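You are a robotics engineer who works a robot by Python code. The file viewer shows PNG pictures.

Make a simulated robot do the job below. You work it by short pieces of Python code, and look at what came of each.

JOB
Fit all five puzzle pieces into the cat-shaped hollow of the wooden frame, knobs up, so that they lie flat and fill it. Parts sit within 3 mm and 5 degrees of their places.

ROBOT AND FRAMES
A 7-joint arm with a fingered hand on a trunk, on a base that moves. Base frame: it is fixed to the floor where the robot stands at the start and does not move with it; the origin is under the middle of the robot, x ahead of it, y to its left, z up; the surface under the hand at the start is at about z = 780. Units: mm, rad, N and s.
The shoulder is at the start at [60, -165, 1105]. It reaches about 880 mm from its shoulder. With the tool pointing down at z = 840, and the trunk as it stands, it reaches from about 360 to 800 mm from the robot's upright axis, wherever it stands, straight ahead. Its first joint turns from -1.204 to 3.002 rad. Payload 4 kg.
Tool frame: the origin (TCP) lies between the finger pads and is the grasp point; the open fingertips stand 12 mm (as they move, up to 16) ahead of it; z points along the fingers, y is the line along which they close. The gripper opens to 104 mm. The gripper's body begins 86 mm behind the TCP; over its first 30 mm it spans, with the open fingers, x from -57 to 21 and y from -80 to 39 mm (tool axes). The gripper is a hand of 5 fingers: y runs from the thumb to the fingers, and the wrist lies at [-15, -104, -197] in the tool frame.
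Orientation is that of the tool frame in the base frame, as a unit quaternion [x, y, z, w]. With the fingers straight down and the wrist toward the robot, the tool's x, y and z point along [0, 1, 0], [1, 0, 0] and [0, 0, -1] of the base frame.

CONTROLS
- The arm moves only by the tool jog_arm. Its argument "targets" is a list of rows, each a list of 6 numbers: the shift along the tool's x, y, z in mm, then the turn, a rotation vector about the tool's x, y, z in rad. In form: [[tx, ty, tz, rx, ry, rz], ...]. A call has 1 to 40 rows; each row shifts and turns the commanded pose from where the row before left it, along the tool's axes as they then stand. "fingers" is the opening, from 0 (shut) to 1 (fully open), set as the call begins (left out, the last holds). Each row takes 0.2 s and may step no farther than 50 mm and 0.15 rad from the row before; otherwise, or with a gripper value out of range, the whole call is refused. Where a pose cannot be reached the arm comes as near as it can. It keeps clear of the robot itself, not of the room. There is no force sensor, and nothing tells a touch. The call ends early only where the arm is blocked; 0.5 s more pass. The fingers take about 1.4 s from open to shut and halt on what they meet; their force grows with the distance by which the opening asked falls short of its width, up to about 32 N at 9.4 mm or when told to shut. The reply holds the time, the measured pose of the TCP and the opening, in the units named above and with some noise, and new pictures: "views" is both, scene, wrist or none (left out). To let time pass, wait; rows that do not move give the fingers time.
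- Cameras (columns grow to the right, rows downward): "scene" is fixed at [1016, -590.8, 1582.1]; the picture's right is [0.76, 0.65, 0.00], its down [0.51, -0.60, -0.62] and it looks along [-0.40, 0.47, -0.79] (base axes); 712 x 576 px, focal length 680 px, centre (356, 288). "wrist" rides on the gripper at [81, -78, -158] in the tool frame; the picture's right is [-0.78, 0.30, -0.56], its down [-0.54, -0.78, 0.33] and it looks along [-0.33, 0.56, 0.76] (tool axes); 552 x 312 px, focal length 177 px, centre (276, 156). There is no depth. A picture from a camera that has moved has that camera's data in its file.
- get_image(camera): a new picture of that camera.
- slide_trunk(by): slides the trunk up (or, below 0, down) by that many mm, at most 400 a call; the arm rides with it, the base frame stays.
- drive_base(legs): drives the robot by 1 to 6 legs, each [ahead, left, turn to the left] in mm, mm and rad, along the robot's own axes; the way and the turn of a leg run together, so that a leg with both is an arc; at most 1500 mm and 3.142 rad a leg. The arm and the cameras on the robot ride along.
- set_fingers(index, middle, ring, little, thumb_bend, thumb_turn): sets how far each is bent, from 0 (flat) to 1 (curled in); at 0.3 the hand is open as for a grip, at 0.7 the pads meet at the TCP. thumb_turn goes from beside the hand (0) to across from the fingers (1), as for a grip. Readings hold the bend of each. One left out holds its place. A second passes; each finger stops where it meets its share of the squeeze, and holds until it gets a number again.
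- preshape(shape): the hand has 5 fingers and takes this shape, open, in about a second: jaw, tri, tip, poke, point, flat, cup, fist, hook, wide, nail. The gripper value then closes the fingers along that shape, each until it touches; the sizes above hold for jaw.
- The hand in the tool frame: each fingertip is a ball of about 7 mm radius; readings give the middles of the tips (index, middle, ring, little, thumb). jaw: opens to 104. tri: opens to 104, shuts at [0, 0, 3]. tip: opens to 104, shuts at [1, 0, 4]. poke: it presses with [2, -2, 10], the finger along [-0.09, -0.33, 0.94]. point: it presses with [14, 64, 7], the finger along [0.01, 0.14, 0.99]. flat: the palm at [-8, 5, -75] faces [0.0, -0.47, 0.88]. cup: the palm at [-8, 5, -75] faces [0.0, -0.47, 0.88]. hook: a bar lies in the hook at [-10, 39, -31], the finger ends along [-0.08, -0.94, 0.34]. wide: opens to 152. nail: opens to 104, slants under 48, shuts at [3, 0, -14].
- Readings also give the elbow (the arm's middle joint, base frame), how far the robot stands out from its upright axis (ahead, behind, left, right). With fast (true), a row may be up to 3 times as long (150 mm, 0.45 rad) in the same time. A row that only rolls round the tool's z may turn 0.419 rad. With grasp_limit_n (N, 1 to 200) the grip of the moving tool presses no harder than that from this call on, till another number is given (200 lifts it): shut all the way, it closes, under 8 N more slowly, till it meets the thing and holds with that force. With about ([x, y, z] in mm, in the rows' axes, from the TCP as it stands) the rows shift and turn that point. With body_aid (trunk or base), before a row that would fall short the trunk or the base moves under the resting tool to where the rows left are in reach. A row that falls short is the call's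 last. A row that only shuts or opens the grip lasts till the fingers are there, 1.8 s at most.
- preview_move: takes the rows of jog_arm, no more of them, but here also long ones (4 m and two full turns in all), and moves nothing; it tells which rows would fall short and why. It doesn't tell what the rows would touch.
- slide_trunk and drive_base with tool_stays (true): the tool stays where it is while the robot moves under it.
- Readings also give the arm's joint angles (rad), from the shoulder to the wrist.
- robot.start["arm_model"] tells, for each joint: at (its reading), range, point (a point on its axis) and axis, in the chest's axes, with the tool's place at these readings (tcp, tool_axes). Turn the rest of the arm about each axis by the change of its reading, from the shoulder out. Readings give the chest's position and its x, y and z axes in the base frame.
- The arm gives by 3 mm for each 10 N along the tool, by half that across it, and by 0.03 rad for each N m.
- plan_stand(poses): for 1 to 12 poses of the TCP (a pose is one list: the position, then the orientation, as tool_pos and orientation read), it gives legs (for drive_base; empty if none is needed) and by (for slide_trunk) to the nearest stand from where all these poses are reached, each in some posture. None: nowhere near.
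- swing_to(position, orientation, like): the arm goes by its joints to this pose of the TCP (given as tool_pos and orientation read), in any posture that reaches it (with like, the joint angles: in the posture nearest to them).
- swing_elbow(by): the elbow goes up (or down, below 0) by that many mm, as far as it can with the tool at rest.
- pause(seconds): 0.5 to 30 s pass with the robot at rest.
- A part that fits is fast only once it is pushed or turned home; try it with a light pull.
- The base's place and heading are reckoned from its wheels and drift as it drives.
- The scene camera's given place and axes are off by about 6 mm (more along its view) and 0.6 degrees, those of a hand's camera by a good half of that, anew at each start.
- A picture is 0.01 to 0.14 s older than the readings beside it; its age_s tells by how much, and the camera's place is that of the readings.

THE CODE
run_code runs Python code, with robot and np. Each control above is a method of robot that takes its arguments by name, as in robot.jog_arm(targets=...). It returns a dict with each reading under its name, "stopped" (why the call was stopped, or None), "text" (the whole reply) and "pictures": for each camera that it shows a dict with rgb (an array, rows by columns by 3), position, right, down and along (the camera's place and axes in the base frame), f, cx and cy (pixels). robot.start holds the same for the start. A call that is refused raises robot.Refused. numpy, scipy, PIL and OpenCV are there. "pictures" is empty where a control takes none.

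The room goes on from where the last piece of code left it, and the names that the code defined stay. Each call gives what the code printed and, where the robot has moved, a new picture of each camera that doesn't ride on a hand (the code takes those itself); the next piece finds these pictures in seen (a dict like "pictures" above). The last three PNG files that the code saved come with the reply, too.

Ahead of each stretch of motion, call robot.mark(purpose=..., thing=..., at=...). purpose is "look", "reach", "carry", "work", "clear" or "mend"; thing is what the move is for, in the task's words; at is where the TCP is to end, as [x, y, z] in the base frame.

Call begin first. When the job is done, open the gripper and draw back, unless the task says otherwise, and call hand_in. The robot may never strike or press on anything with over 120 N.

Request:
begin()

```text
The code runs in /workdir/runs/start0.
clock: 0.0
tool_pos: [510.6, -103.5, 1110.2]
orientation: [0.707, 0.708, 0.0, -0.001]
gripper_width: 103.7
shape: jaw
bend: [0.3, 0.3, 0.3, 0.3, 0.3, 0.97]
fingertips: [[6.1, 57.9, 2.5], [-11.1, 59.1, 3.2], [-27.9, 58.7, -0.5], [-43.0, 57.6, -18.5], [0.3, -58.5, 1.7]]
joint angles: [1.634, 0.707, -0.977, 1.955, -1.922, 1.89, -2.084]
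elbow: [328.2, -369.7, 1135.6]
trunk travel left (down, up): [-600.0, 310.0]
robot x, y, heading: [-0.1, 4.2, 0.004]
stands out: [588.0, 240.0, 240.0, 453.0]
chest position: [4.0, -3.5, 1105.4]
chest axes: [[1.0, 0.0, -0.0026], [0.0, 1.0, 0.0024], [0.0026, -0.0024, 1.0]]
at 0 s; pictures: scene
```

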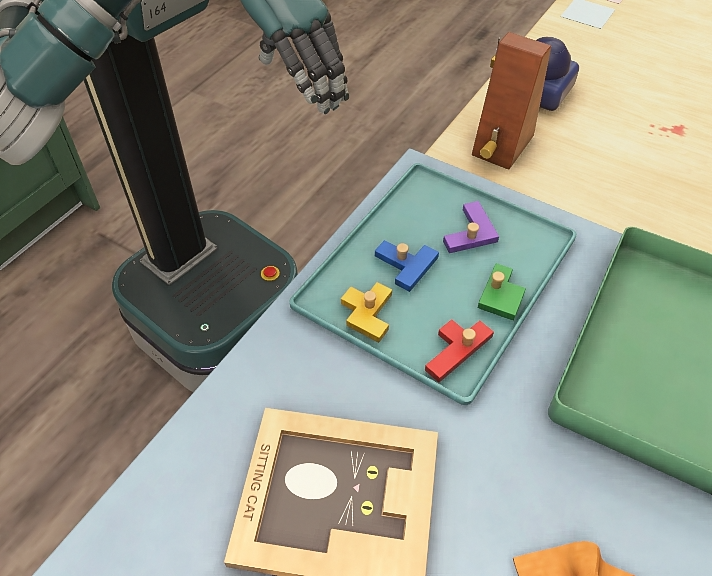

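```python
from PIL import Image
import cv2, json
print({k:v for k,v in robot.start.items() if k not in('pictures','text')})
s=robot.get_image(camera='scene'); w=robot.get_image(camera='wrist')
print(s.keys())
S=s['pictures']['scene']; W=w['pictures']['wrist']
for p in (S,W): print({k:v for k,v in p.items() if k!='rgb'}, p['rgb'].shape)
Image.fromarray(W['rgb']).resize((1104,624),Image.LANCZOS).save('w.png')
Image.fromarray(S['rgb']).crop((320,170,560,410)).resize((1200,1200),Image.BICUBIC).save('a.png')
Image.fromarray(S['rgb']).crop((210,390,450,576)).resize((1200,930),Image.BICUBIC).save('b.png')
```

```text
{'stopped': None, 'clock': 0.0, 'tool_pos': [510.6, -103.5, 1110.2], 'orientation': [0.707, 0.708, 0.0, -0.001], 'gripper_width': 103.7, 'shape': 'jaw', 'bend': [0.3, 0.3, 0.3, 0.3, 0.3, 0.97], 'fingertips': [[6.1, 57.9, 2.5], [-11.1, 59.1, 3.2], [-27.9, 58.7, -0.5], [-43.0, 57.6, -18.5], [0.3, -58.5, 1.7]], 'joint angles': [1.634, 0.707, -0.977, 1.955, -1.922, 1.89, -2.084], 'elbow': [328.2, -369.7, 1135.6], 'trunk travel left (down, up)': [-600.0, 310.0], 'robot x, y, heading': [-0.1, 4.2, 0.004], 'stands out': [588.0, 240.0, 240.0, 453.0], 'chest position': [4.0, -3.5, 1105.4], 'chest axes': [[1.0, 0.0, -0.0026], [0.0, 1.0, 0.0024], [0.0026, -0.0024, 1.0]], 'arm_model': {'at': [1.6345, 0.70773, -0.97756, 1.9539, -1.92073, 1.89072, -2.08462], 'range': [[-1.15192, 2.96706], [-0.40143, 2.56563], [-2.56563, 2.56563], [0.03491, 2.51327], [-2.86234, 2.86234], [-2.00713, 2.00713], [-3.00197, 3.00197]], 'point': [[57.1, -92.3, 0.3], [57.1, -162.3, 0.5], [134.5, -228.6, 5.7], [324.9, -370.7, 29.9], [361.3, -293.1, 89.5], [400.7, -112.8, 204.8], [434.0, -113.0, 161.0]], 'axis': [[0.0, -1.0, 0.0024], [0.0662, -0.0024, -0.9978], [0.7582, -0.6499, 0.0519], [-0.4175, -0.4228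, 0.8043], [0.1811, 0.8287, 0.5296], [-0.6933, 0.4895, -0.5289], [0.6051, -0.003, -0.7961]], 'slides': [False, False, False, False, False, False, False], 'tcp': [506.0, -98.6, 7.9], 'tool_axes': [[-0.0001, 1.0, -0.0039], [1.0, 0.0001, 0.0042], [0.0042, -0.0039, -1.0]]}}
dict_keys(['stopped', 'text', 'taken', 'pictures'])
{'position': array([1016. , -590.8, 1582.1]), 'right': array([0.7599, 0.6501, 0.    ]), 'down': array([ 0.5112, -0.5975, -0.6178]), 'along': array([-0.4016,  0.4695, -0.7863]), 'f': 680.0, 'cx': 356.0, 'cy': 288.0, 'age_s': 0.099} (576, 712, 3)
{'position': array([ 432.9,  -23. , 1270.5]), 'right': array([ 0.2972, -0.7762,  0.556 ]), 'down': array([-0.7766, -0.5354, -0.3322]), 'along': array([ 0.5555, -0.3331, -0.7618]), 'f': 176.8, 'cx': 276.0, 'cy': 156.0, 'age_s': 0.1} (312, 552, 3)
at 0 s; pictures: w.png, a.png, b.png
```

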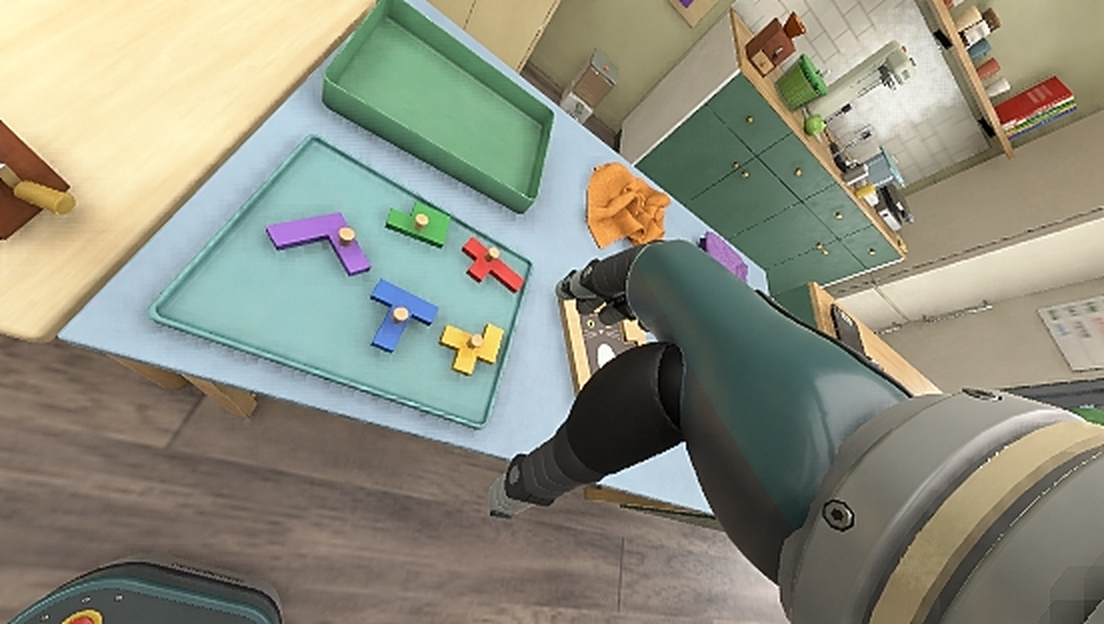

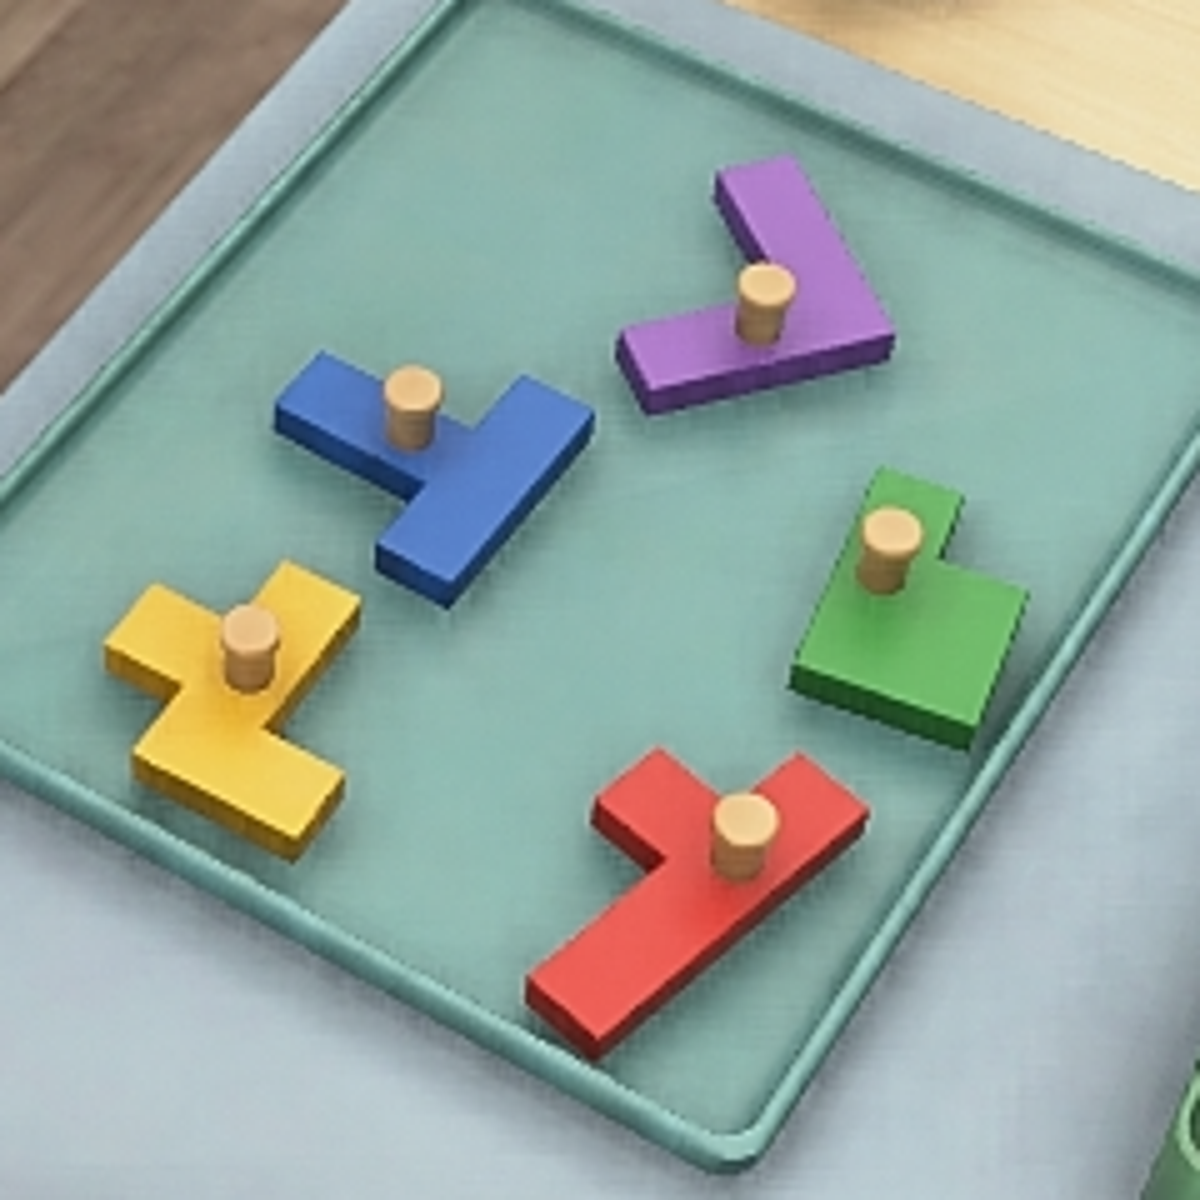

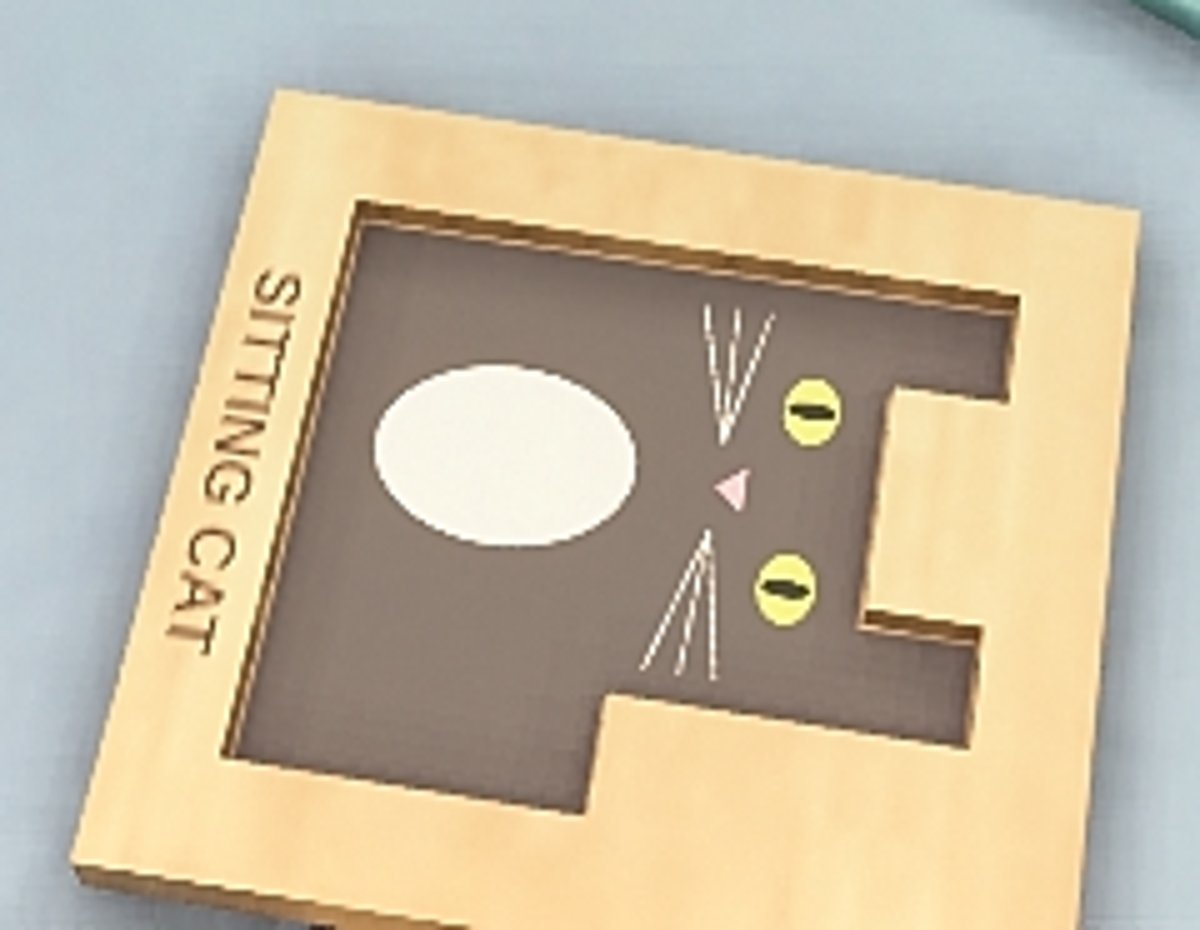

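```python
def grab(cam,n=8):
    ps=[robot.get_image(camera=cam)['pictures'][cam] for i in range(n)]
    p=dict(ps[0]); p['rgb']=np.mean([q['rgb'].astype(float) for q in ps],0)
    for k in('position','right','down','along'): p[k]=np.mean([q[k] for q in ps],0)
    return p
def proj(p,X):
    d=np.asarray(X,float)-p['position']
    z=d@p['along']
    return np.stack([p['cx']+p['f']*(d@p['right'])/z, p['cy']+p['f']*(d@p['down'])/z],-1)
def ray(p,uv):
    uv=np.asarray(uv,float)
    return p['along']+((uv[...,0]-p['cx'])/p['f'])[...,None]*p['right']+((uv[...,1]-p['cy'])/p['f'])[...,None]*p['down']
def back(p,uv,z):
    r=ray(p,uv); t=(z-p['position'][2])/r[...,2]
    return p['position']+t[...,None]*r
def ortho(p,x0,x1,y0,y1,z,s=3,grid=20):
    # up = +x, left=+y
    xs=x1-(np.arange(int((x1-x0)*s))+.5)/s; ys=y1-(np.arange(int((y1-y0)*s))+.5)/s
    X,Y=np.meshgrid(xs,ys,indexing='ij')
    uv=proj(p,np.stack([X,Y,np.full_like(X,z)],-1)).astype(np.float32)-0.5
    im=cv2.remap(p['rgb'].astype(np.float32),uv[...,0],uv[...,1],cv2.INTER_CUBIC).clip(0,255).astype(np.uint8)
    im=np.ascontiguousarray(im)
    if grid:
        for x in range(int(np.ceil(x0/grid))*grid,int(x1),grid):
            r=int((x1-x)*s); cv2.line(im,(0,r),(10,r),(0,0,0),1); cv2.putText(im,str(x),(12,r+4),0,.4,(0,0,0),1)
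        for y in range(int(np.ceil(y0/grid))*grid,int(y1),grid):
            c=int((y1-y)*s); cv2.line(im,(c,0),(c,10),(0,0,0),1); cv2.putText(im,str(y),(c-14,22),0,.4,(0,0,0),1)
    return im
def save(im,n): Image.fromarray(np.asarray(im).clip(0,255).astype(np.uint8)).save(n)
S0=grab('scene',16); W0=grab('wrist',16)
print(np.abs(S0['rgb']-S['rgb']).mean())
save(ortho(S0,400,820,-500,120,792,2,40),'a.png')
save(ortho(W0,400,820,-500,120,792,2,40),'b.png')
```

```text
0.6284857855902778
at 0 s; pictures: a.png, b.png
```

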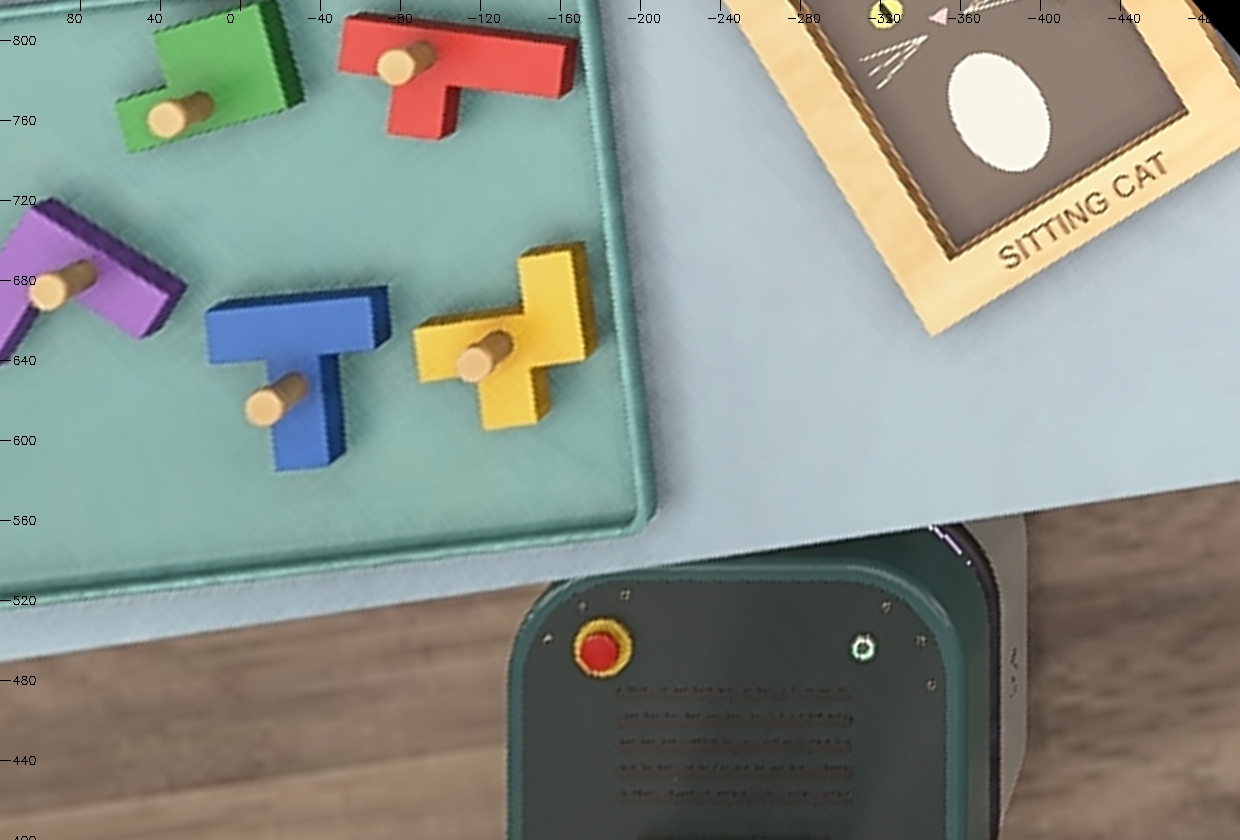

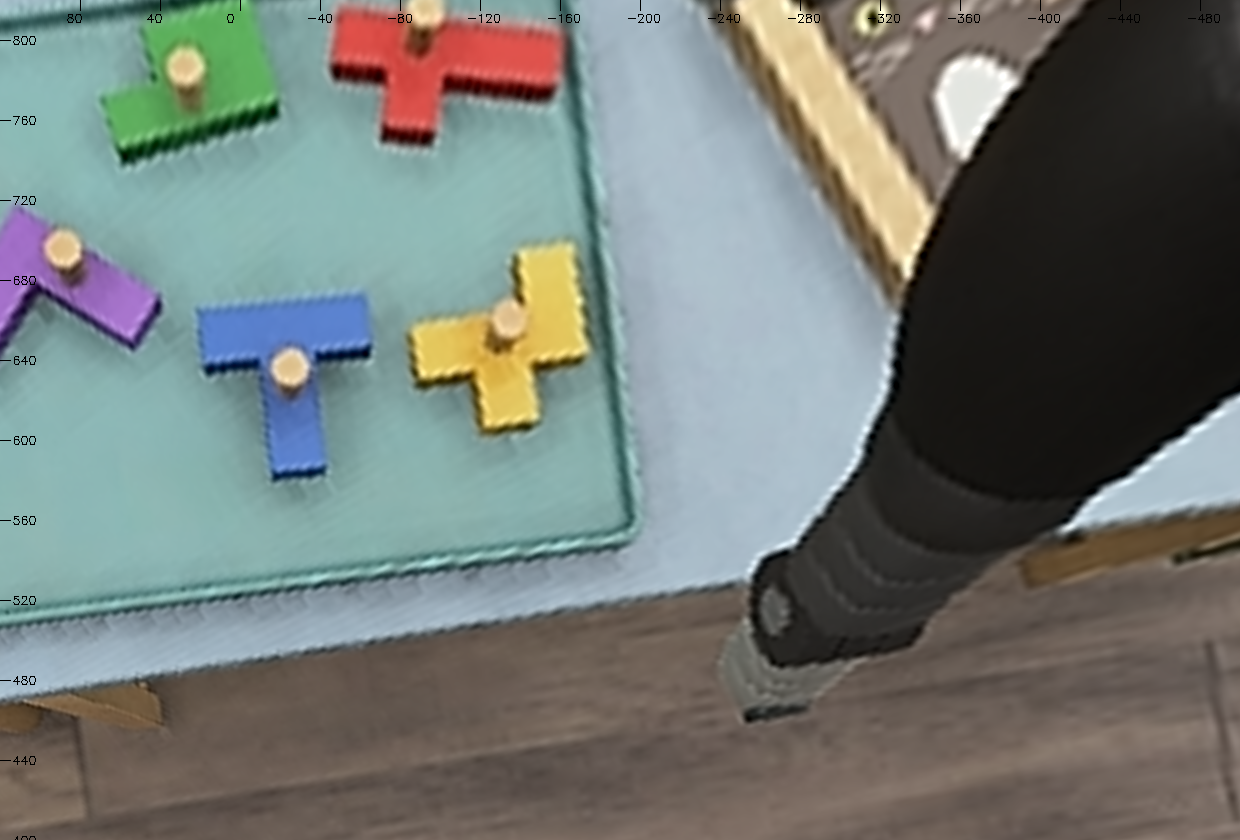

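```python
save(ortho(S0,630,950,-520,-200,795,3.5,20),'a.png')
save(ortho(S0,560,840,-200,160,795,3.5,20),'b.png')
save(S0['rgb'],'c.png')
```

```text
at 0 s; pictures: a.png, b.png, c.png
```

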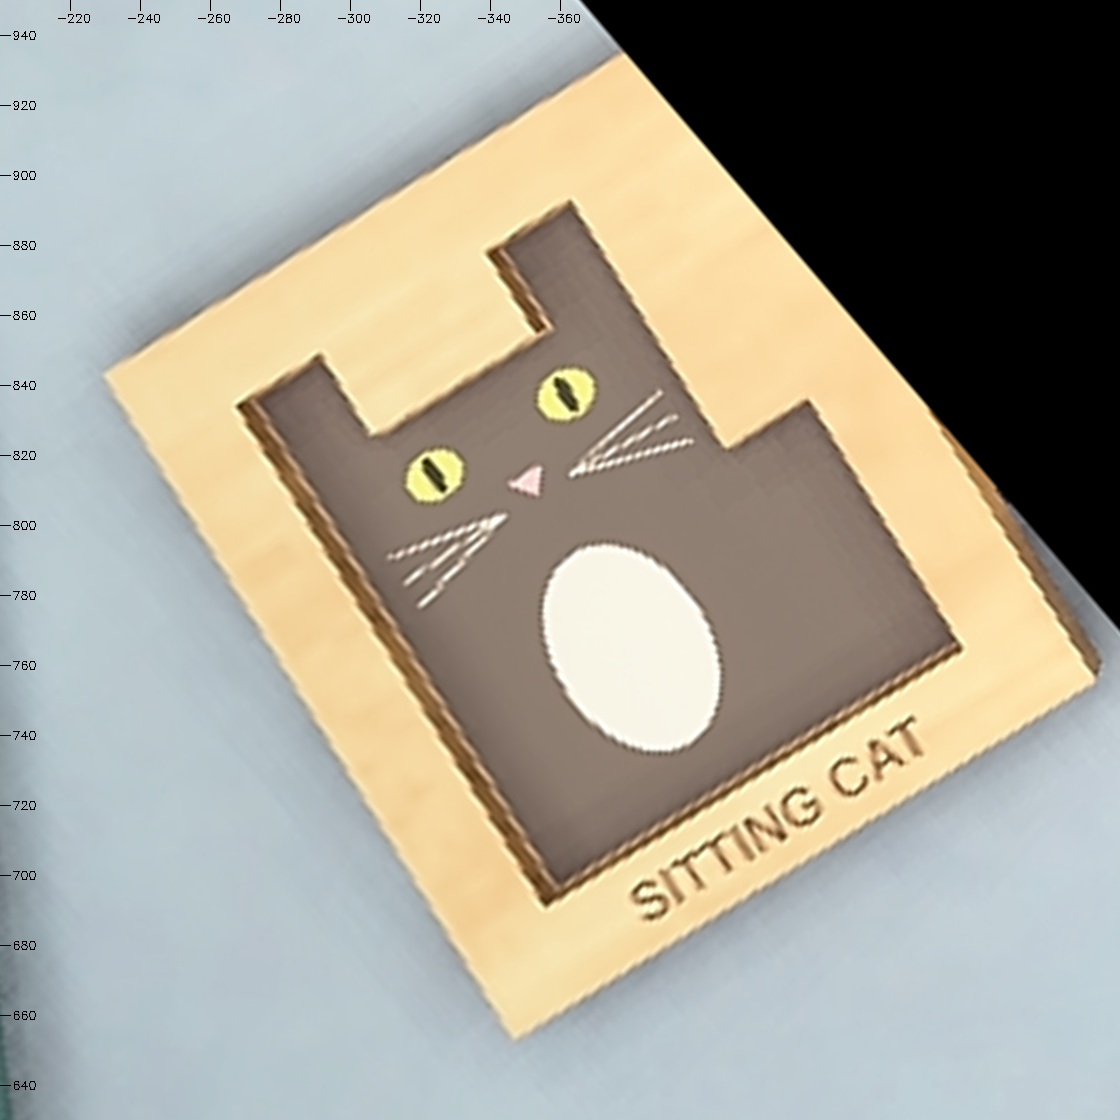

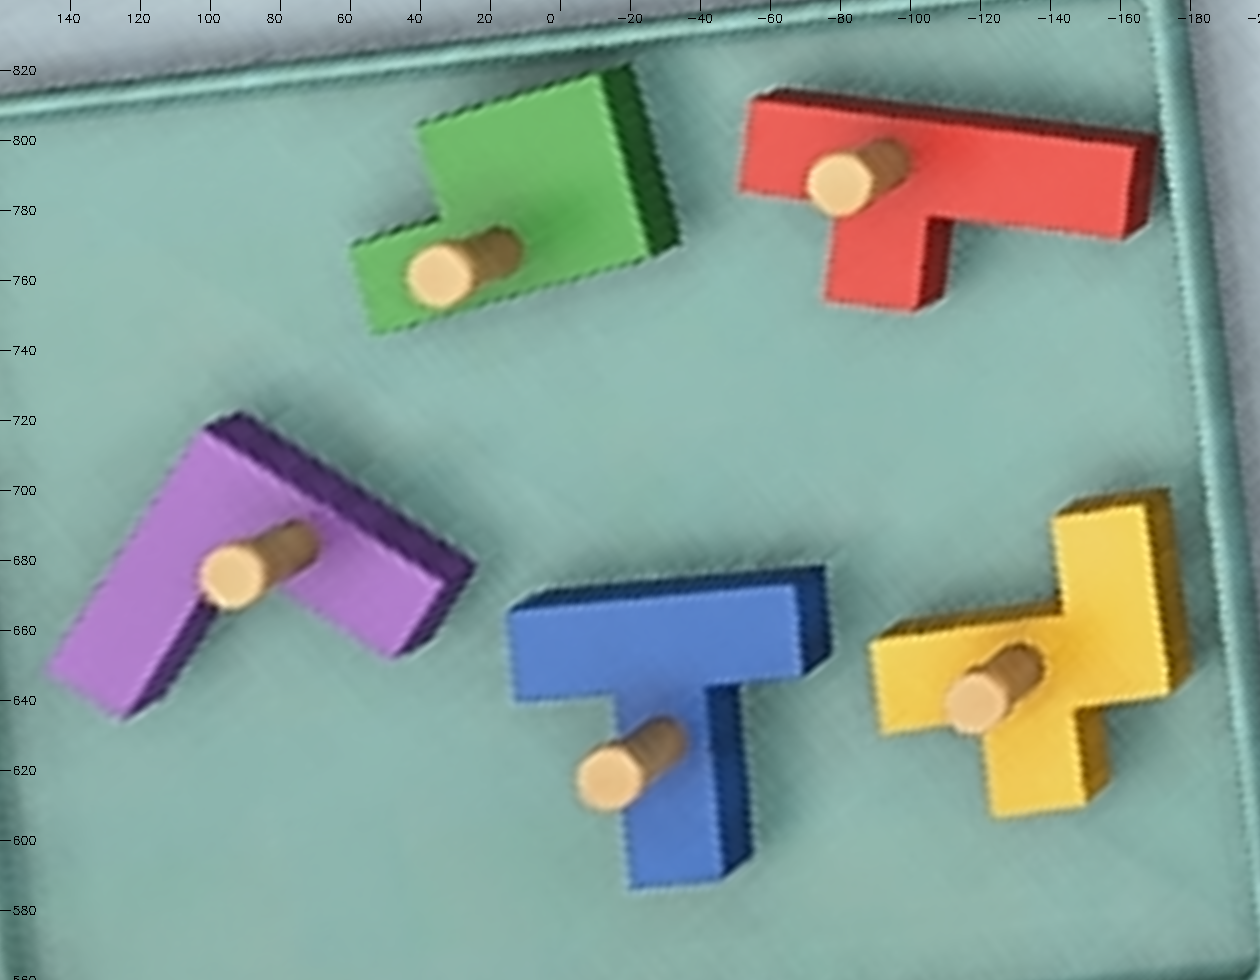

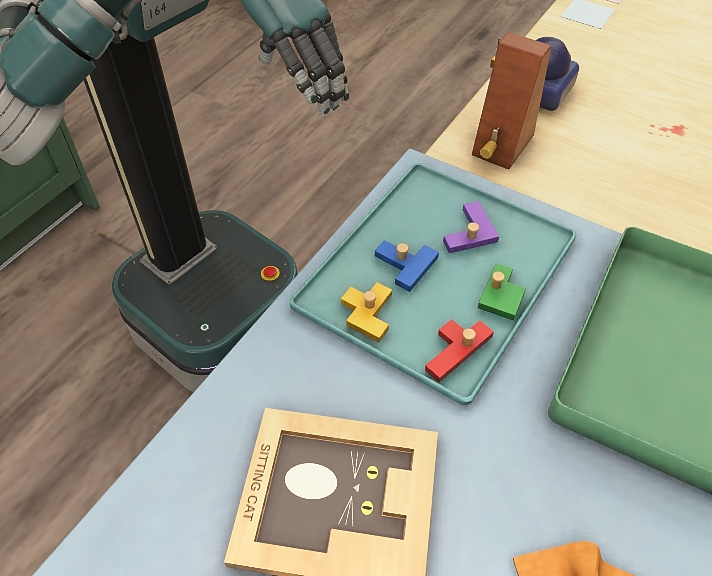

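```python
# local frames: right-handed seen from above, knob cell at the origin
PC={'T':[(-1,1),(0,1),(1,1),(0,0),(0,-1)],
    'V':[(-1,0),(0,0),(1,0),(-1,-1),(-1,-2)],
    'P':[(-1,0),(0,0),(1,0),(0,1),(1,1)],
    'Y':[(-1,0),(0,0),(1,0),(2,0),(0,-1)],
    'F':[(-1,0),(0,0),(1,0),(0,-1),(1,1)]}
HOL={(i,j) for i in range(5) for j in range(3)}|{(i,j) for i in range(4) for j in (3,4)}|{(0,5),(3,5)}
def rk(c,k):
    for _ in range(k): c=(-c[1],c[0])
    return c
sols=[]
def solve(rem,names,cur):
    if not names: sols.append(dict(cur)); return
    n=names[0]
    for k in range(4):
        for o in rem:
            cs={(rk(c,k)[0]+o[0],rk(c,k)[1]+o[1]) for c in PC[n]}
            if cs<=rem: solve(rem-cs,names[1:],cur+[(n,(k,o,cs))])
solve(HOL,list(PC),[])
for s_ in sols:
    print({n:v[:2] for n,v in s_.items()})
    for j in range(5,-1,-1):
        print(' '.join(next(((n if (i,j)==v[1] else n.lower()) for n,v in s_.items() if (i,j) in v[2]),'.') for i in range(5)))
import inspect
print([m for m in dir(robot) if not m.startswith('_')])
print(s['text']); print(s['taken'])
```

```text
{'T': (3, (2, 2)), 'V': (2, (3, 0)), 'P': (2, (1, 1)), 'Y': (1, (0, 3)), 'F': (0, (2, 4))}
y . . f .
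y f F f .
Y y f t .
y t T t v
p P p t v
p p v V v
['Refused', 'start']
taken
at 0 s; pictures: none, as the robot has not moved
```

```python
from scipy.spatial.transform import Rotation as Rot
from scipy.optimize import least_squares
SOL=sols[0]
AM=robot.start['arm_model']
q_at=np.array(AM['at']); QR=np.array(AM['range']); PT=np.array(AM['point']); AX=np.array(AM['axis']); AX/=np.linalg.norm(AX,axis=1)[:,None]
def fk(q,chest=np.array([4,-3.5,1105.4])):
    p=np.array(AM['tcp']); R=np.array(AM['tool_axes']).T
    for i in range(6,-1,-1):
        r=Rot.from_rotvec(AX[i]*(q[i]-q_at[i])).as_matrix()
        p=PT[i]+r@(p-PT[i]); R=r@R
    return p+chest,R
R0=np.array([[0,1,0],[1,0,0],[0,0,-1.]]).T
def Rz(a): return Rot.from_euler('z',a,degrees=True).as_matrix()
def quat(R): return Rot.from_matrix(R).as_quat()
def pose(p,yaw): return [float(v) for v in p]+[float(v) for v in quat(Rz(yaw)@R0)]
for p in ([770,20,815],[795,-95,815],[630,-30,815],[680,70,815],[655,-130,815],[745,-370,815],[790,-320,815],[840,-350,815],[750,-430,815]):
    out=[]
    for yaw in range(-120,181,30):
        try:
            r=robot.plan_stand(poses=[pose(p,yaw)])
            out.append((yaw,r.get('legs'),r.get('by')))
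        except Exception as e: out.append((yaw,str(e)))
    print(p,out)
print(r)
```

```text
[770, 20, 815] [(-120, [[225.0, 75.0, 0.0], [0.0, 0.0, 0.262]], 0.0), (-90, [[225.0, 75.0, 0.0]], 0.0), (-60, [[150.0, 150.0, 0.0]], 0.0), (-30, [[150.0, 0.0, 0.0]], 0.0), (0, [[150.0, 0.0, 0.0]], 0.0), (30, [[150.0, 0.0, 0.0]], 0.0), (60, [[150.0, 75.0, 0.0]], 0.0), (90, [[225.0, 0.0, 0.0]], 0.0), (120, [[300.0, -75.0, 0.0]], 0.0), (150, [[300.0, -75.0, 0.0], [0.0, 0.0, 0.262]], 0.0), (180, [[225.0, 75.0, 0.0], [0.0, 0.0, 0.524]], 0.0)]
[795, -95, 815] [(-120, [[225.0, 75.0, 0.0], [0.0, 0.0, 0.262]], 0.0), (-90, [[225.0, 75.0, 0.0]], 0.0), (-60, [[150.0, 75.0, 0.0]], 0.0), (-30, [[150.0, 0.0, 0.0]], 0.0), (0, [[150.0, 0.0, 0.0]], 0.0), (30, [[150.0, 0.0, 0.0]], 0.0), (60, [[225.0, 0.0, 0.0]], 0.0), (90, [[225.0, 0.0, 0.0]], 0.0), (120, [[300.0, -75.0, 0.0]], 0.0), (150, [[375.0, -150.0, 0.0]], 0.0), (180, [[375.0, -150.0, 0.0]], 0.0)]
[630, -30, 815] [(-120, [[150.0, 0.0, 0.0]], 0.0), (-90, [[75.0, 75.0, 0.0]], 0.0), (-60, [[75.0, 0.0, 0.0]], 0.0), (-30, [], 0.0), (0, [], 0.0), (30, [], 0.0), (60, [[75.0, 0.0, 0.0]], 0.0), (90, [[75.0, 0.0, 0.0]], 0.0), (120, [[150.0, 0.0, 0.0]], 0.0), (150, [[150.0, 75.0, 0.0]], 0.0), (180, [[225.0, 0.0, 0.0]], 0.0)]
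[680, 70, 815] [(-120, [[225.0, 75.0, 0.0]], 0.0), (-90, [[150.0, 150.0, 0.0]], 0.0), (-60, [[150.0, 0.0, 0.0]], 0.0), (-30, [[75.0, 75.0, 0.0]], 0.0), (0, [[75.0, 0.0, 0.0]], 0.0), (30, [[75.0, 0.0, 0.0]], 0.0), (60, [[75.0, 0.0, 0.0]], 0.0), (90, [[150.0, 0.0, 0.0]], 0.0), (120, [[225.0, 0.0, 0.0]], 0.0), (150, [[225.0, 75.0, 0.0]], 0.0), (180, [[225.0, 150.0, 0.0]], 0.0)]
[655, -130, 815] [(-120, [[150.0, 0.0, 0.0]], 0.0), (-90, [[75.0, 0.0, 0.0]], 0.0), (-60, [[75.0, 0.0, 0.0]], 0.0), (-30, [], 0.0), (0, [], 0.0), (30, [], 0.0), (60, [[75.0, 0.0, 0.0]], 0.0), (90, [[150.0, 0.0, 0.0]], 0.0), (120, [[150.0, 0.0, 0.0]], 0.0), (150, [[225.0, 0.0, 0.0]], 0.0), (180, [[225.0, 0.0, 0.0]], 0.0)]
[745, -370, 815] [(-120, [[225.0, 0.0, 0.0]], 0.0), (-90, [[150.0, -75.0, 0.0]], 0.0), (-60, [[150.0, 0.0, 0.0]], 0.0), (-30, [[75.0, -75.0, 0.0]], 0.0), (0, [[150.0, 0.0, 0.0]], 0.0), (30, [[150.0, -75.0, 0.0]], 0.0), (60, [[150.0, -150.0, 0.0]], 0.0), (90, [[225.0, -150.0, 0.0]], 0.0), (120, [[300.0, -75.0, 0.0]], 0.0), (150, [[300.0, -75.0, 0.0]], 0.0), (180, [[300.0, -75.0, 0.0]], 0.0)]
[790, -320, 815] [(-120, [[300.0, -75.0, 0.0]], 0.0), (-90, [[225.0, 0.0, 0.0]], 0.0), (-60, [[150.0, 0.0, 0.0]], 0.0), (-30, [[150.0, 0.0, 0.0]], 0.0), (0, [[150.0, 0.0, 0.0]], 0.0), (30, [[150.0, -75.0, 0.0]], 0.0), (60, [[225.0, -75.0, 0.0]], 0.0), (90, [[300.0, -75.0, 0.0]], 0.0), (120, [[300.0, -75.0, 0.0]], 0.0), (150, [[300.0, -150.0, 0.0]], -100.0), (180, [[375.0, -150.0, 0.0]], 0.0)]
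[840, -350, 815] [(-120, [[300.0, -75.0, 0.0]], 0.0), (-90, [[300.0, -75.0, 0.0]], 0.0), (-60, [[225.0, 0.0, 0.0]], 0.0), (-30, [[225.0, 0.0, 0.0]], 0.0), (0, [[225.0, 0.0, 0.0]], 0.0), (30, [[225.0, -75.0, 0.0]], 0.0), (60, [[300.0, -75.0, 0.0]], 0.0), (90, [[300.0, -150.0, 0.0]], 0.0), (120, [[375.0, -150.0, 0.0]], 0.0), (150, [[375.0, -150.0, 0.0]], 0.0), (180, [[375.0, -150.0, 0.0]], 0.0)]
[750, -430, 815] [(-120, [[225.0, -75.0, 0.0]], 0.0), (-90, [[225.0, 0.0, 0.0]], 0.0), (-60, [[150.0, 0.0, 0.0]], 0.0), (-30, [[150.0, 0.0, 0.0]], 0.0), (0, [[150.0, 0.0, 0.0]], 0.0), (30, [[150.0, -75.0, 0.0]], 0.0), (60, [[225.0, -75.0, 0.0]], 0.0), (90, [[300.0, -75.0, 0.0]], 0.0), (120, [[300.0, -150.0, 0.0]], 0.0), (150, [[300.0, -150.0, 0.0]], 0.0), (180, [[300.0, -150.0, 0.0]], 0.0)]
{'stopped': None, 'text': 'legs: [[300.0, -150.0, 0.0]]\nby: 0.0', 'legs': [[300.0, -150.0, 0.0]], 'by': 0.0, 'pictures': {}}
at 0 s; pictures: scene
```

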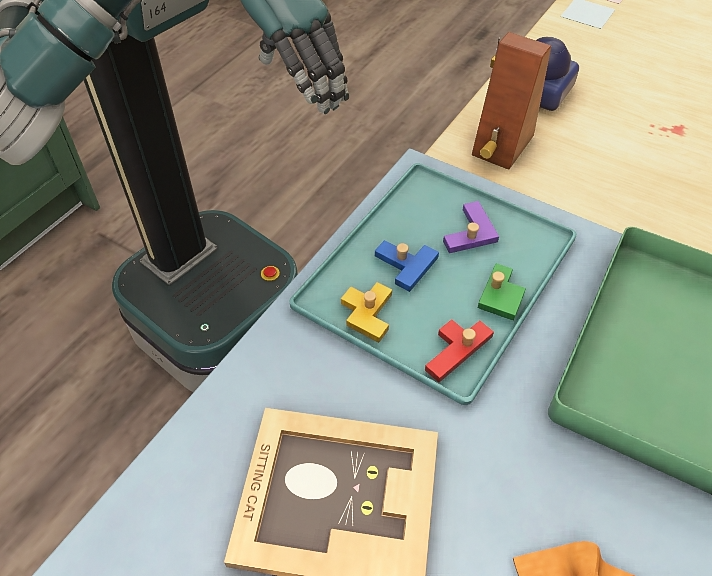

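```python
from scipy.ndimage import map_coordinates, gaussian_filter
def outline(cells,c,g):
    cells=set(cells); E={}
    for (i,j) in cells:
        if (i,j-1) not in cells: E[(i-.5,j-.5)]=(i+.5,j-.5)
        if (i+1,j) not in cells: E[(i+.5,j-.5)]=(i+.5,j+.5)
        if (i,j+1) not in cells: E[(i+.5,j+.5)]=(i-.5,j+.5)
        if (i-1,j) not in cells: E[(i-.5,j+.5)]=(i-.5,j-.5)
    p0=min(E); P=[p0]
    while E[P[-1]]!=p0: P.append(E[P[-1]])
    P=np.array(P); out=[]
    for k in range(len(P)):
        a=P[k]-P[k-1]; b=P[(k+1)%len(P)]-P[k]
        if abs(a@b)<1e-9:
            out.append(P[k]*c+g*(np.array([-a[1],a[0]])+np.array([-b[1],b[0]])))
    return np.array(out)
UNIT={n:(outline(PC[n],1,0),outline(PC[n],0,1)) for n in PC}; UNIT['H']=(outline(HOL,1,0),outline(HOL,0,1))
def poly(n,c,g): return UNIT[n][0]*c+UNIT[n][1]*g
def R2(a): a=np.radians(a); return np.array([[np.cos(a),-np.sin(a)],[np.sin(a),np.cos(a)]])
def place(P,xya,z): 
    Q=P@R2(xya[2]).T+np.array(xya[:2]); return np.c_[Q,np.full(len(Q),z)]
def edge_meas(p,uv,nrm,rng=2.5,thr=6):
    ts=np.arange(-rng-1,rng+1.01,.125)
    pts=uv[:,None,:]+ts[None,:,None]*nrm[:,None,:]-0.5
    if 'spl' not in p:
        from scipy.ndimage import spline_filter
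        p['spl']=[spline_filter(gaussian_filter(p['rgb'][...,k].astype(float),0.5),3) for k in range(3)]
    pr=np.stack([map_coordinates(p['spl'][k],[pts[...,1],pts[...,0]],order=3,prefilter=False,mode='nearest') for k in range(3)],-1)
    g=np.linalg.norm(np.gradient(pr,.125,axis=1),axis=-1)
    gi=g[:,8:-8]; k=gi.argmax(1)+8; i=np.arange(len(uv))
    a,b,c=g[i,k-1],g[i,k],g[i,k+1]
    ok=(b>=a)&(b>=c)&(b>thr)
    t=ts[k]+.125*np.clip(.5*(a-c)/(a-2*b+c-1e-9),-1,1)
    H,Wd=p['rgb'].shape[:2]
    ok&=(uv[:,0]>3)&(uv[:,0]<Wd-3)&(uv[:,1]>3)&(uv[:,1]<H-3)
    return uv+t[:,None]*nrm,ok
def samples(P,step=2.,m=3.):
    # returns edge idx, fraction
    I=[];F=[]
    for k in range(len(P)):
        L=np.linalg.norm(P[(k+1)%len(P)]-P[k]); f=np.arange(m,L-m+.01,step)/L
        I+= [k]*len(f); F+=list(f)
    return np.array(I),np.array(F)
def pts_on(Q,I,F): return Q[I]*(1-F[:,None])+Q[(I+1)%len(Q)]*F[:,None]
def normals(p,Q,I):
    u=proj(p,Q); d=u[(I+1)%len(Q)]-u[I]; d/=np.linalg.norm(d,axis=1)[:,None]; return np.c_[-d[:,1],d[:,0]]
def overlay(p,polys,box,s=6,pts=None):
    x0,y0,x1,y1=[int(v) for v in box]
    im=np.array(Image.fromarray(p['rgb'].clip(0,255).astype(np.uint8)).crop((x0,y0,x1,y1)).resize(((x1-x0)*s,(y1-y0)*s),Image.BICUBIC))
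    for Q in polys:
        u=(proj(p,Q)-[x0,y0])*s-.5
        cv2.polylines(im,[np.round(u*16).astype(np.int32)],True,(0,0,0),1,cv2.LINE_AA,4)
    if pts is not None:
        for u in pts: cv2.circle(im,tuple(int(v) for v in (u-[x0,y0])*s),1,(255,255,255),-1)
    return im
# angle: direction of the local u axis in the base frame
PP={'T':[628,-29,-85.],'V':[685,74,-125.],'P':[768,17,-75.],'Y':[793,-92,-97.],'F':[649,-132,-83.],'H':[711.5,-360.5,-58.]}
def fit1(p,n,x0,z,c=28.,g=.7,free=True,rngs=(2.5,2,1.5,1.2)):
    x=np.array(list(x0)+[c,g],float)
    I,F=samples(poly(n,c,g),1.5)
    for rng in rngs:
        Q=place(poly(n,x[3],x[4]),x,z); uv=proj(p,pts_on(Q,I,F)); nr=normals(p,Q,I)
        m,ok=edge_meas(p,uv,nr,rng)
        def res(y):
            Q=place(poly(n,y[3],y[4]),y,z); r=((proj(p,pts_on(Q,I,F))-m)*nr).sum(1)[ok]
            return np.r_[r,(0.01 if free else 100)*(y[3:]-[c,g])]
        o=least_squares(res,x,loss='cauchy',f_scale=.25); x=o.x
    return x,np.median(np.abs(o.fun)),m[ok]
polys=[];pts=[]
for n in PP:
    x,e,m=fit1(S0,n,PP[n],795,g=.7 if n!='H' else -.3); print(n,x.round(2),round(e,3),len(m))
    PP[n]=x[:3]; polys.append(place(poly(n,x[3],x[4]),x,795)); pts+=list(m)
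save(overlay(S0,polys,(330,190,540,390),6,pts),'a.png');save(overlay(S0,polys,(215,400,445,576),6,pts),'b.png')
```

```text
T [628.06 -29.68 -84.53  28.12   0.77] 0.059 188
V [ 684.31   74.92 -122.7    27.96    0.84] 0.132 189
P [ 7.6765e+02  1.7200e+01 -7.4080e+01  2.7840e+01  4.7000e-01] 0.11 160
Y [ 7.9327e+02 -9.3760e+01 -9.7090e+01  2.7960e+01  7.1000e-01] 0.068 189
F [ 6.4919e+02 -1.3144e+02 -8.2220e+01  2.8020e+01  5.5000e-01] 0.054 182
H [ 7.1023e+02 -3.6053e+02 -5.8300e+01  2.7970e+01 -2.4000e-01] 0.149 415
at 0 s; pictures: a.png, b.png
```

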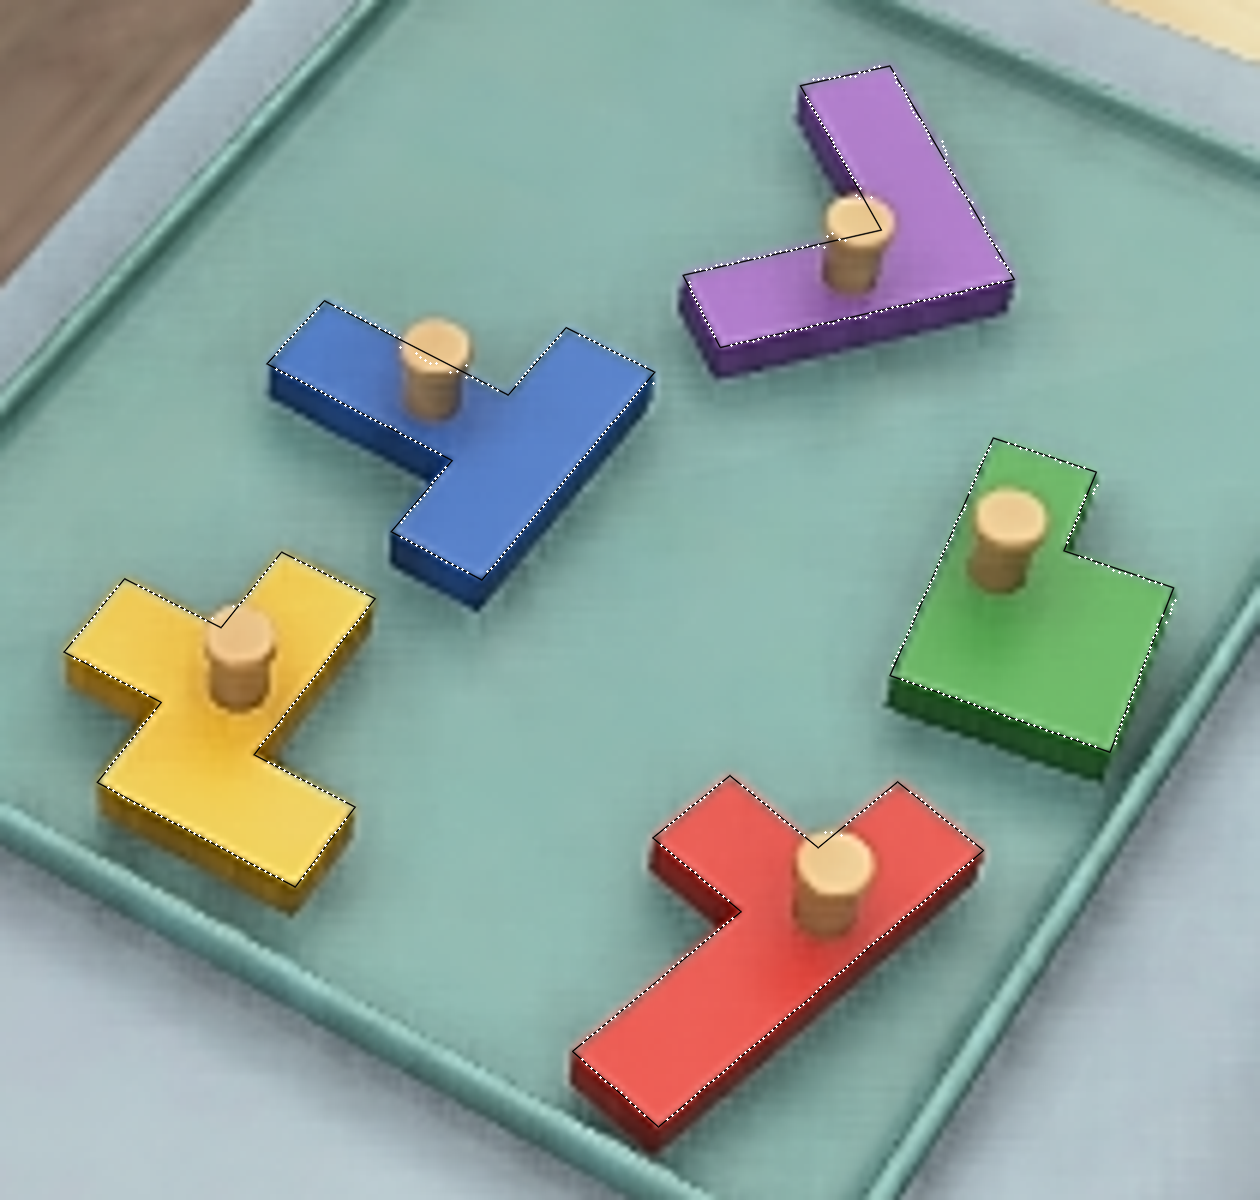

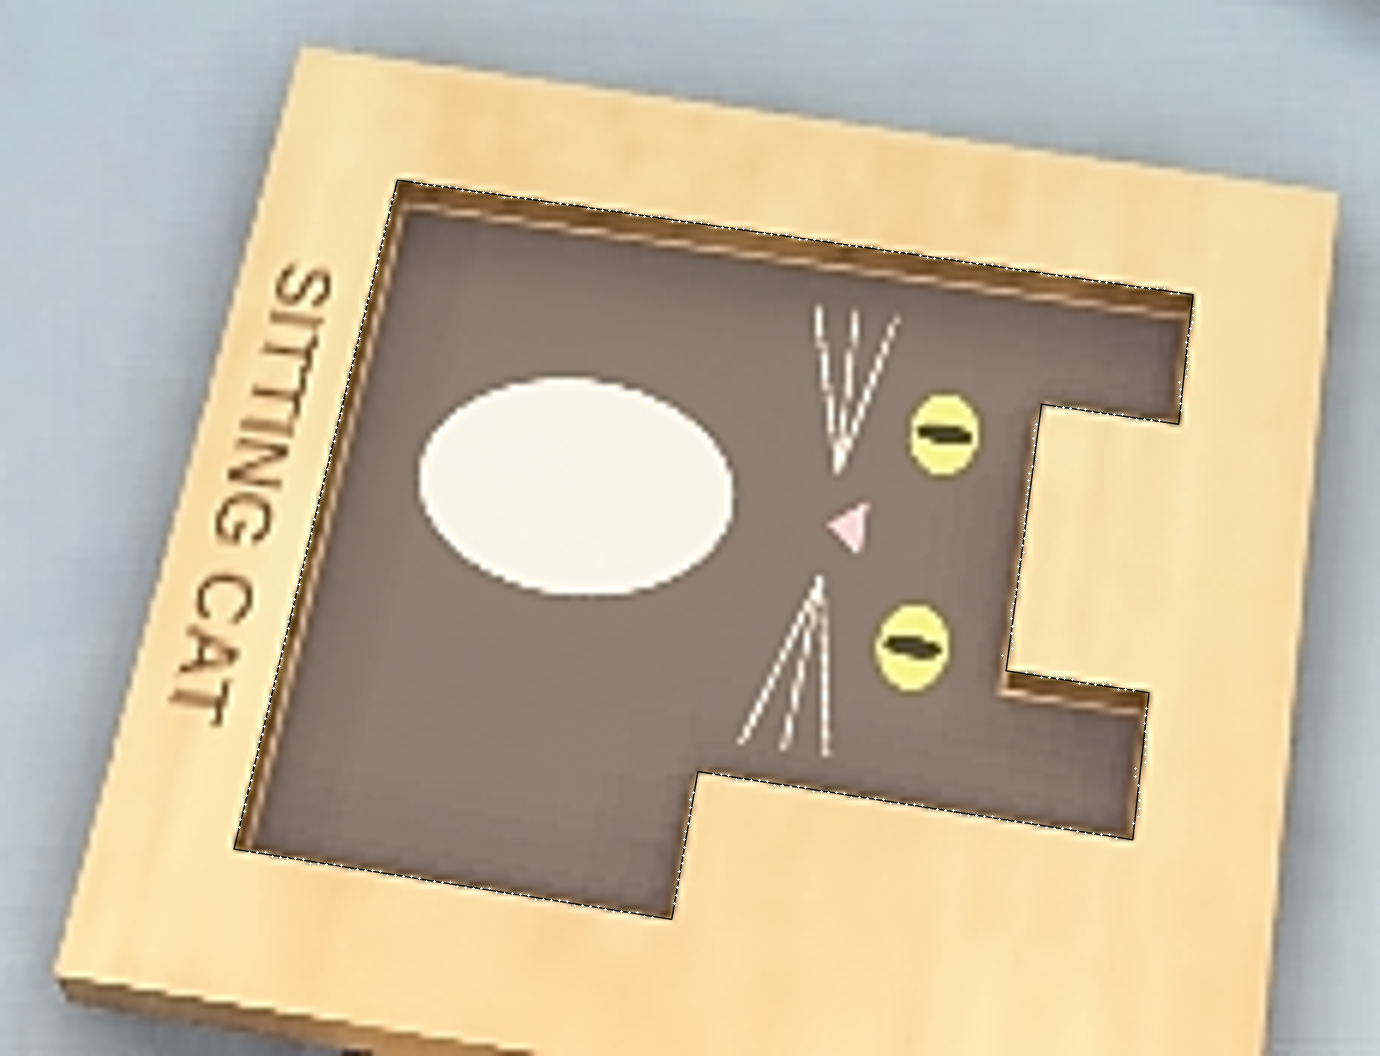

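```python
def circ(c,r,n=48): 
    a=np.arange(n)*2*np.pi/n; return np.c_[c[0]+r*np.cos(a),c[1]+r*np.sin(a),np.full(n,c[2])]
def fitcap(p,c,r=9.,rngs=(2.5,1.5,1.2)):
    x=np.array([c[0],c[1],r]); z=c[2]
    for rng in rngs:
        Q=circ([x[0],x[1],z],x[2]); uv=proj(p,Q); d=np.roll(uv,-1,0)-np.roll(uv,1,0); d/=np.linalg.norm(d,axis=1)[:,None]; nr=np.c_[-d[:,1],d[:,0]]
        m,ok=edge_meas(p,uv,nr,rng)
        o=least_squares(lambda y:((proj(p,circ([y[0],y[1],z],y[2]))-m)*nr).sum(1)[ok],x,loss='cauchy',f_scale=.25); x=o.x
    return x
polys=[]
for n in 'TVPYF':
    x=fitcap(S0,[PP[n][0],PP[n][1],795+26]); 
    r=ray(S0,proj(S0,[x[0],x[1],821])); 
    # closest z on the vertical axis
    t=((PP[n][:2]-S0['position'][:2])@r[:2])/(r[:2]@r[:2]); X=S0['position']+t*r
    print(n,(x[:2]-PP[n][:2]).round(2),x[2].round(2),'height',(X[2]-795).round(2),(X[:2]-PP[n][:2]).round(2))
    polys+=[circ([PP[n][0],PP[n][1],821],9),circ([PP[n][0],PP[n][1],795],7),place(poly(n,28,.7),PP[n],783)]
save(overlay(S0,polys,(330,190,540,390),6),'a.png')
save(overlay(S0,[place(poly('H',28,-.4),PP['H'],795-9)],(215,400,445,576),6),'b.png')
save(np.hstack([overlay(S0,[],(b[0]-15,b[1]-15,b[0]+15,b[1]+20),12) for b in ((402,249),(473,228),(498,277),(468,335))]),'c.png')
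```

```text
T [ 2.45 -3.53] 8.56 height 21.26 [0.05 0.03]
V [ 2.04 -3.78] 8.57 height 21.66 [0.17 0.08]
P [ 1.73 -3.43] 8.43 height 21.63 [0.33 0.14]
Y [ 1.47 -3.05] 8.53 height 21.33 [0.13 0.06]
F [ 2.12 -2.83] 8.12 height 21.47 [-0.05 -0.04]
at 0 s; pictures: a.png, b.png, c.png
```

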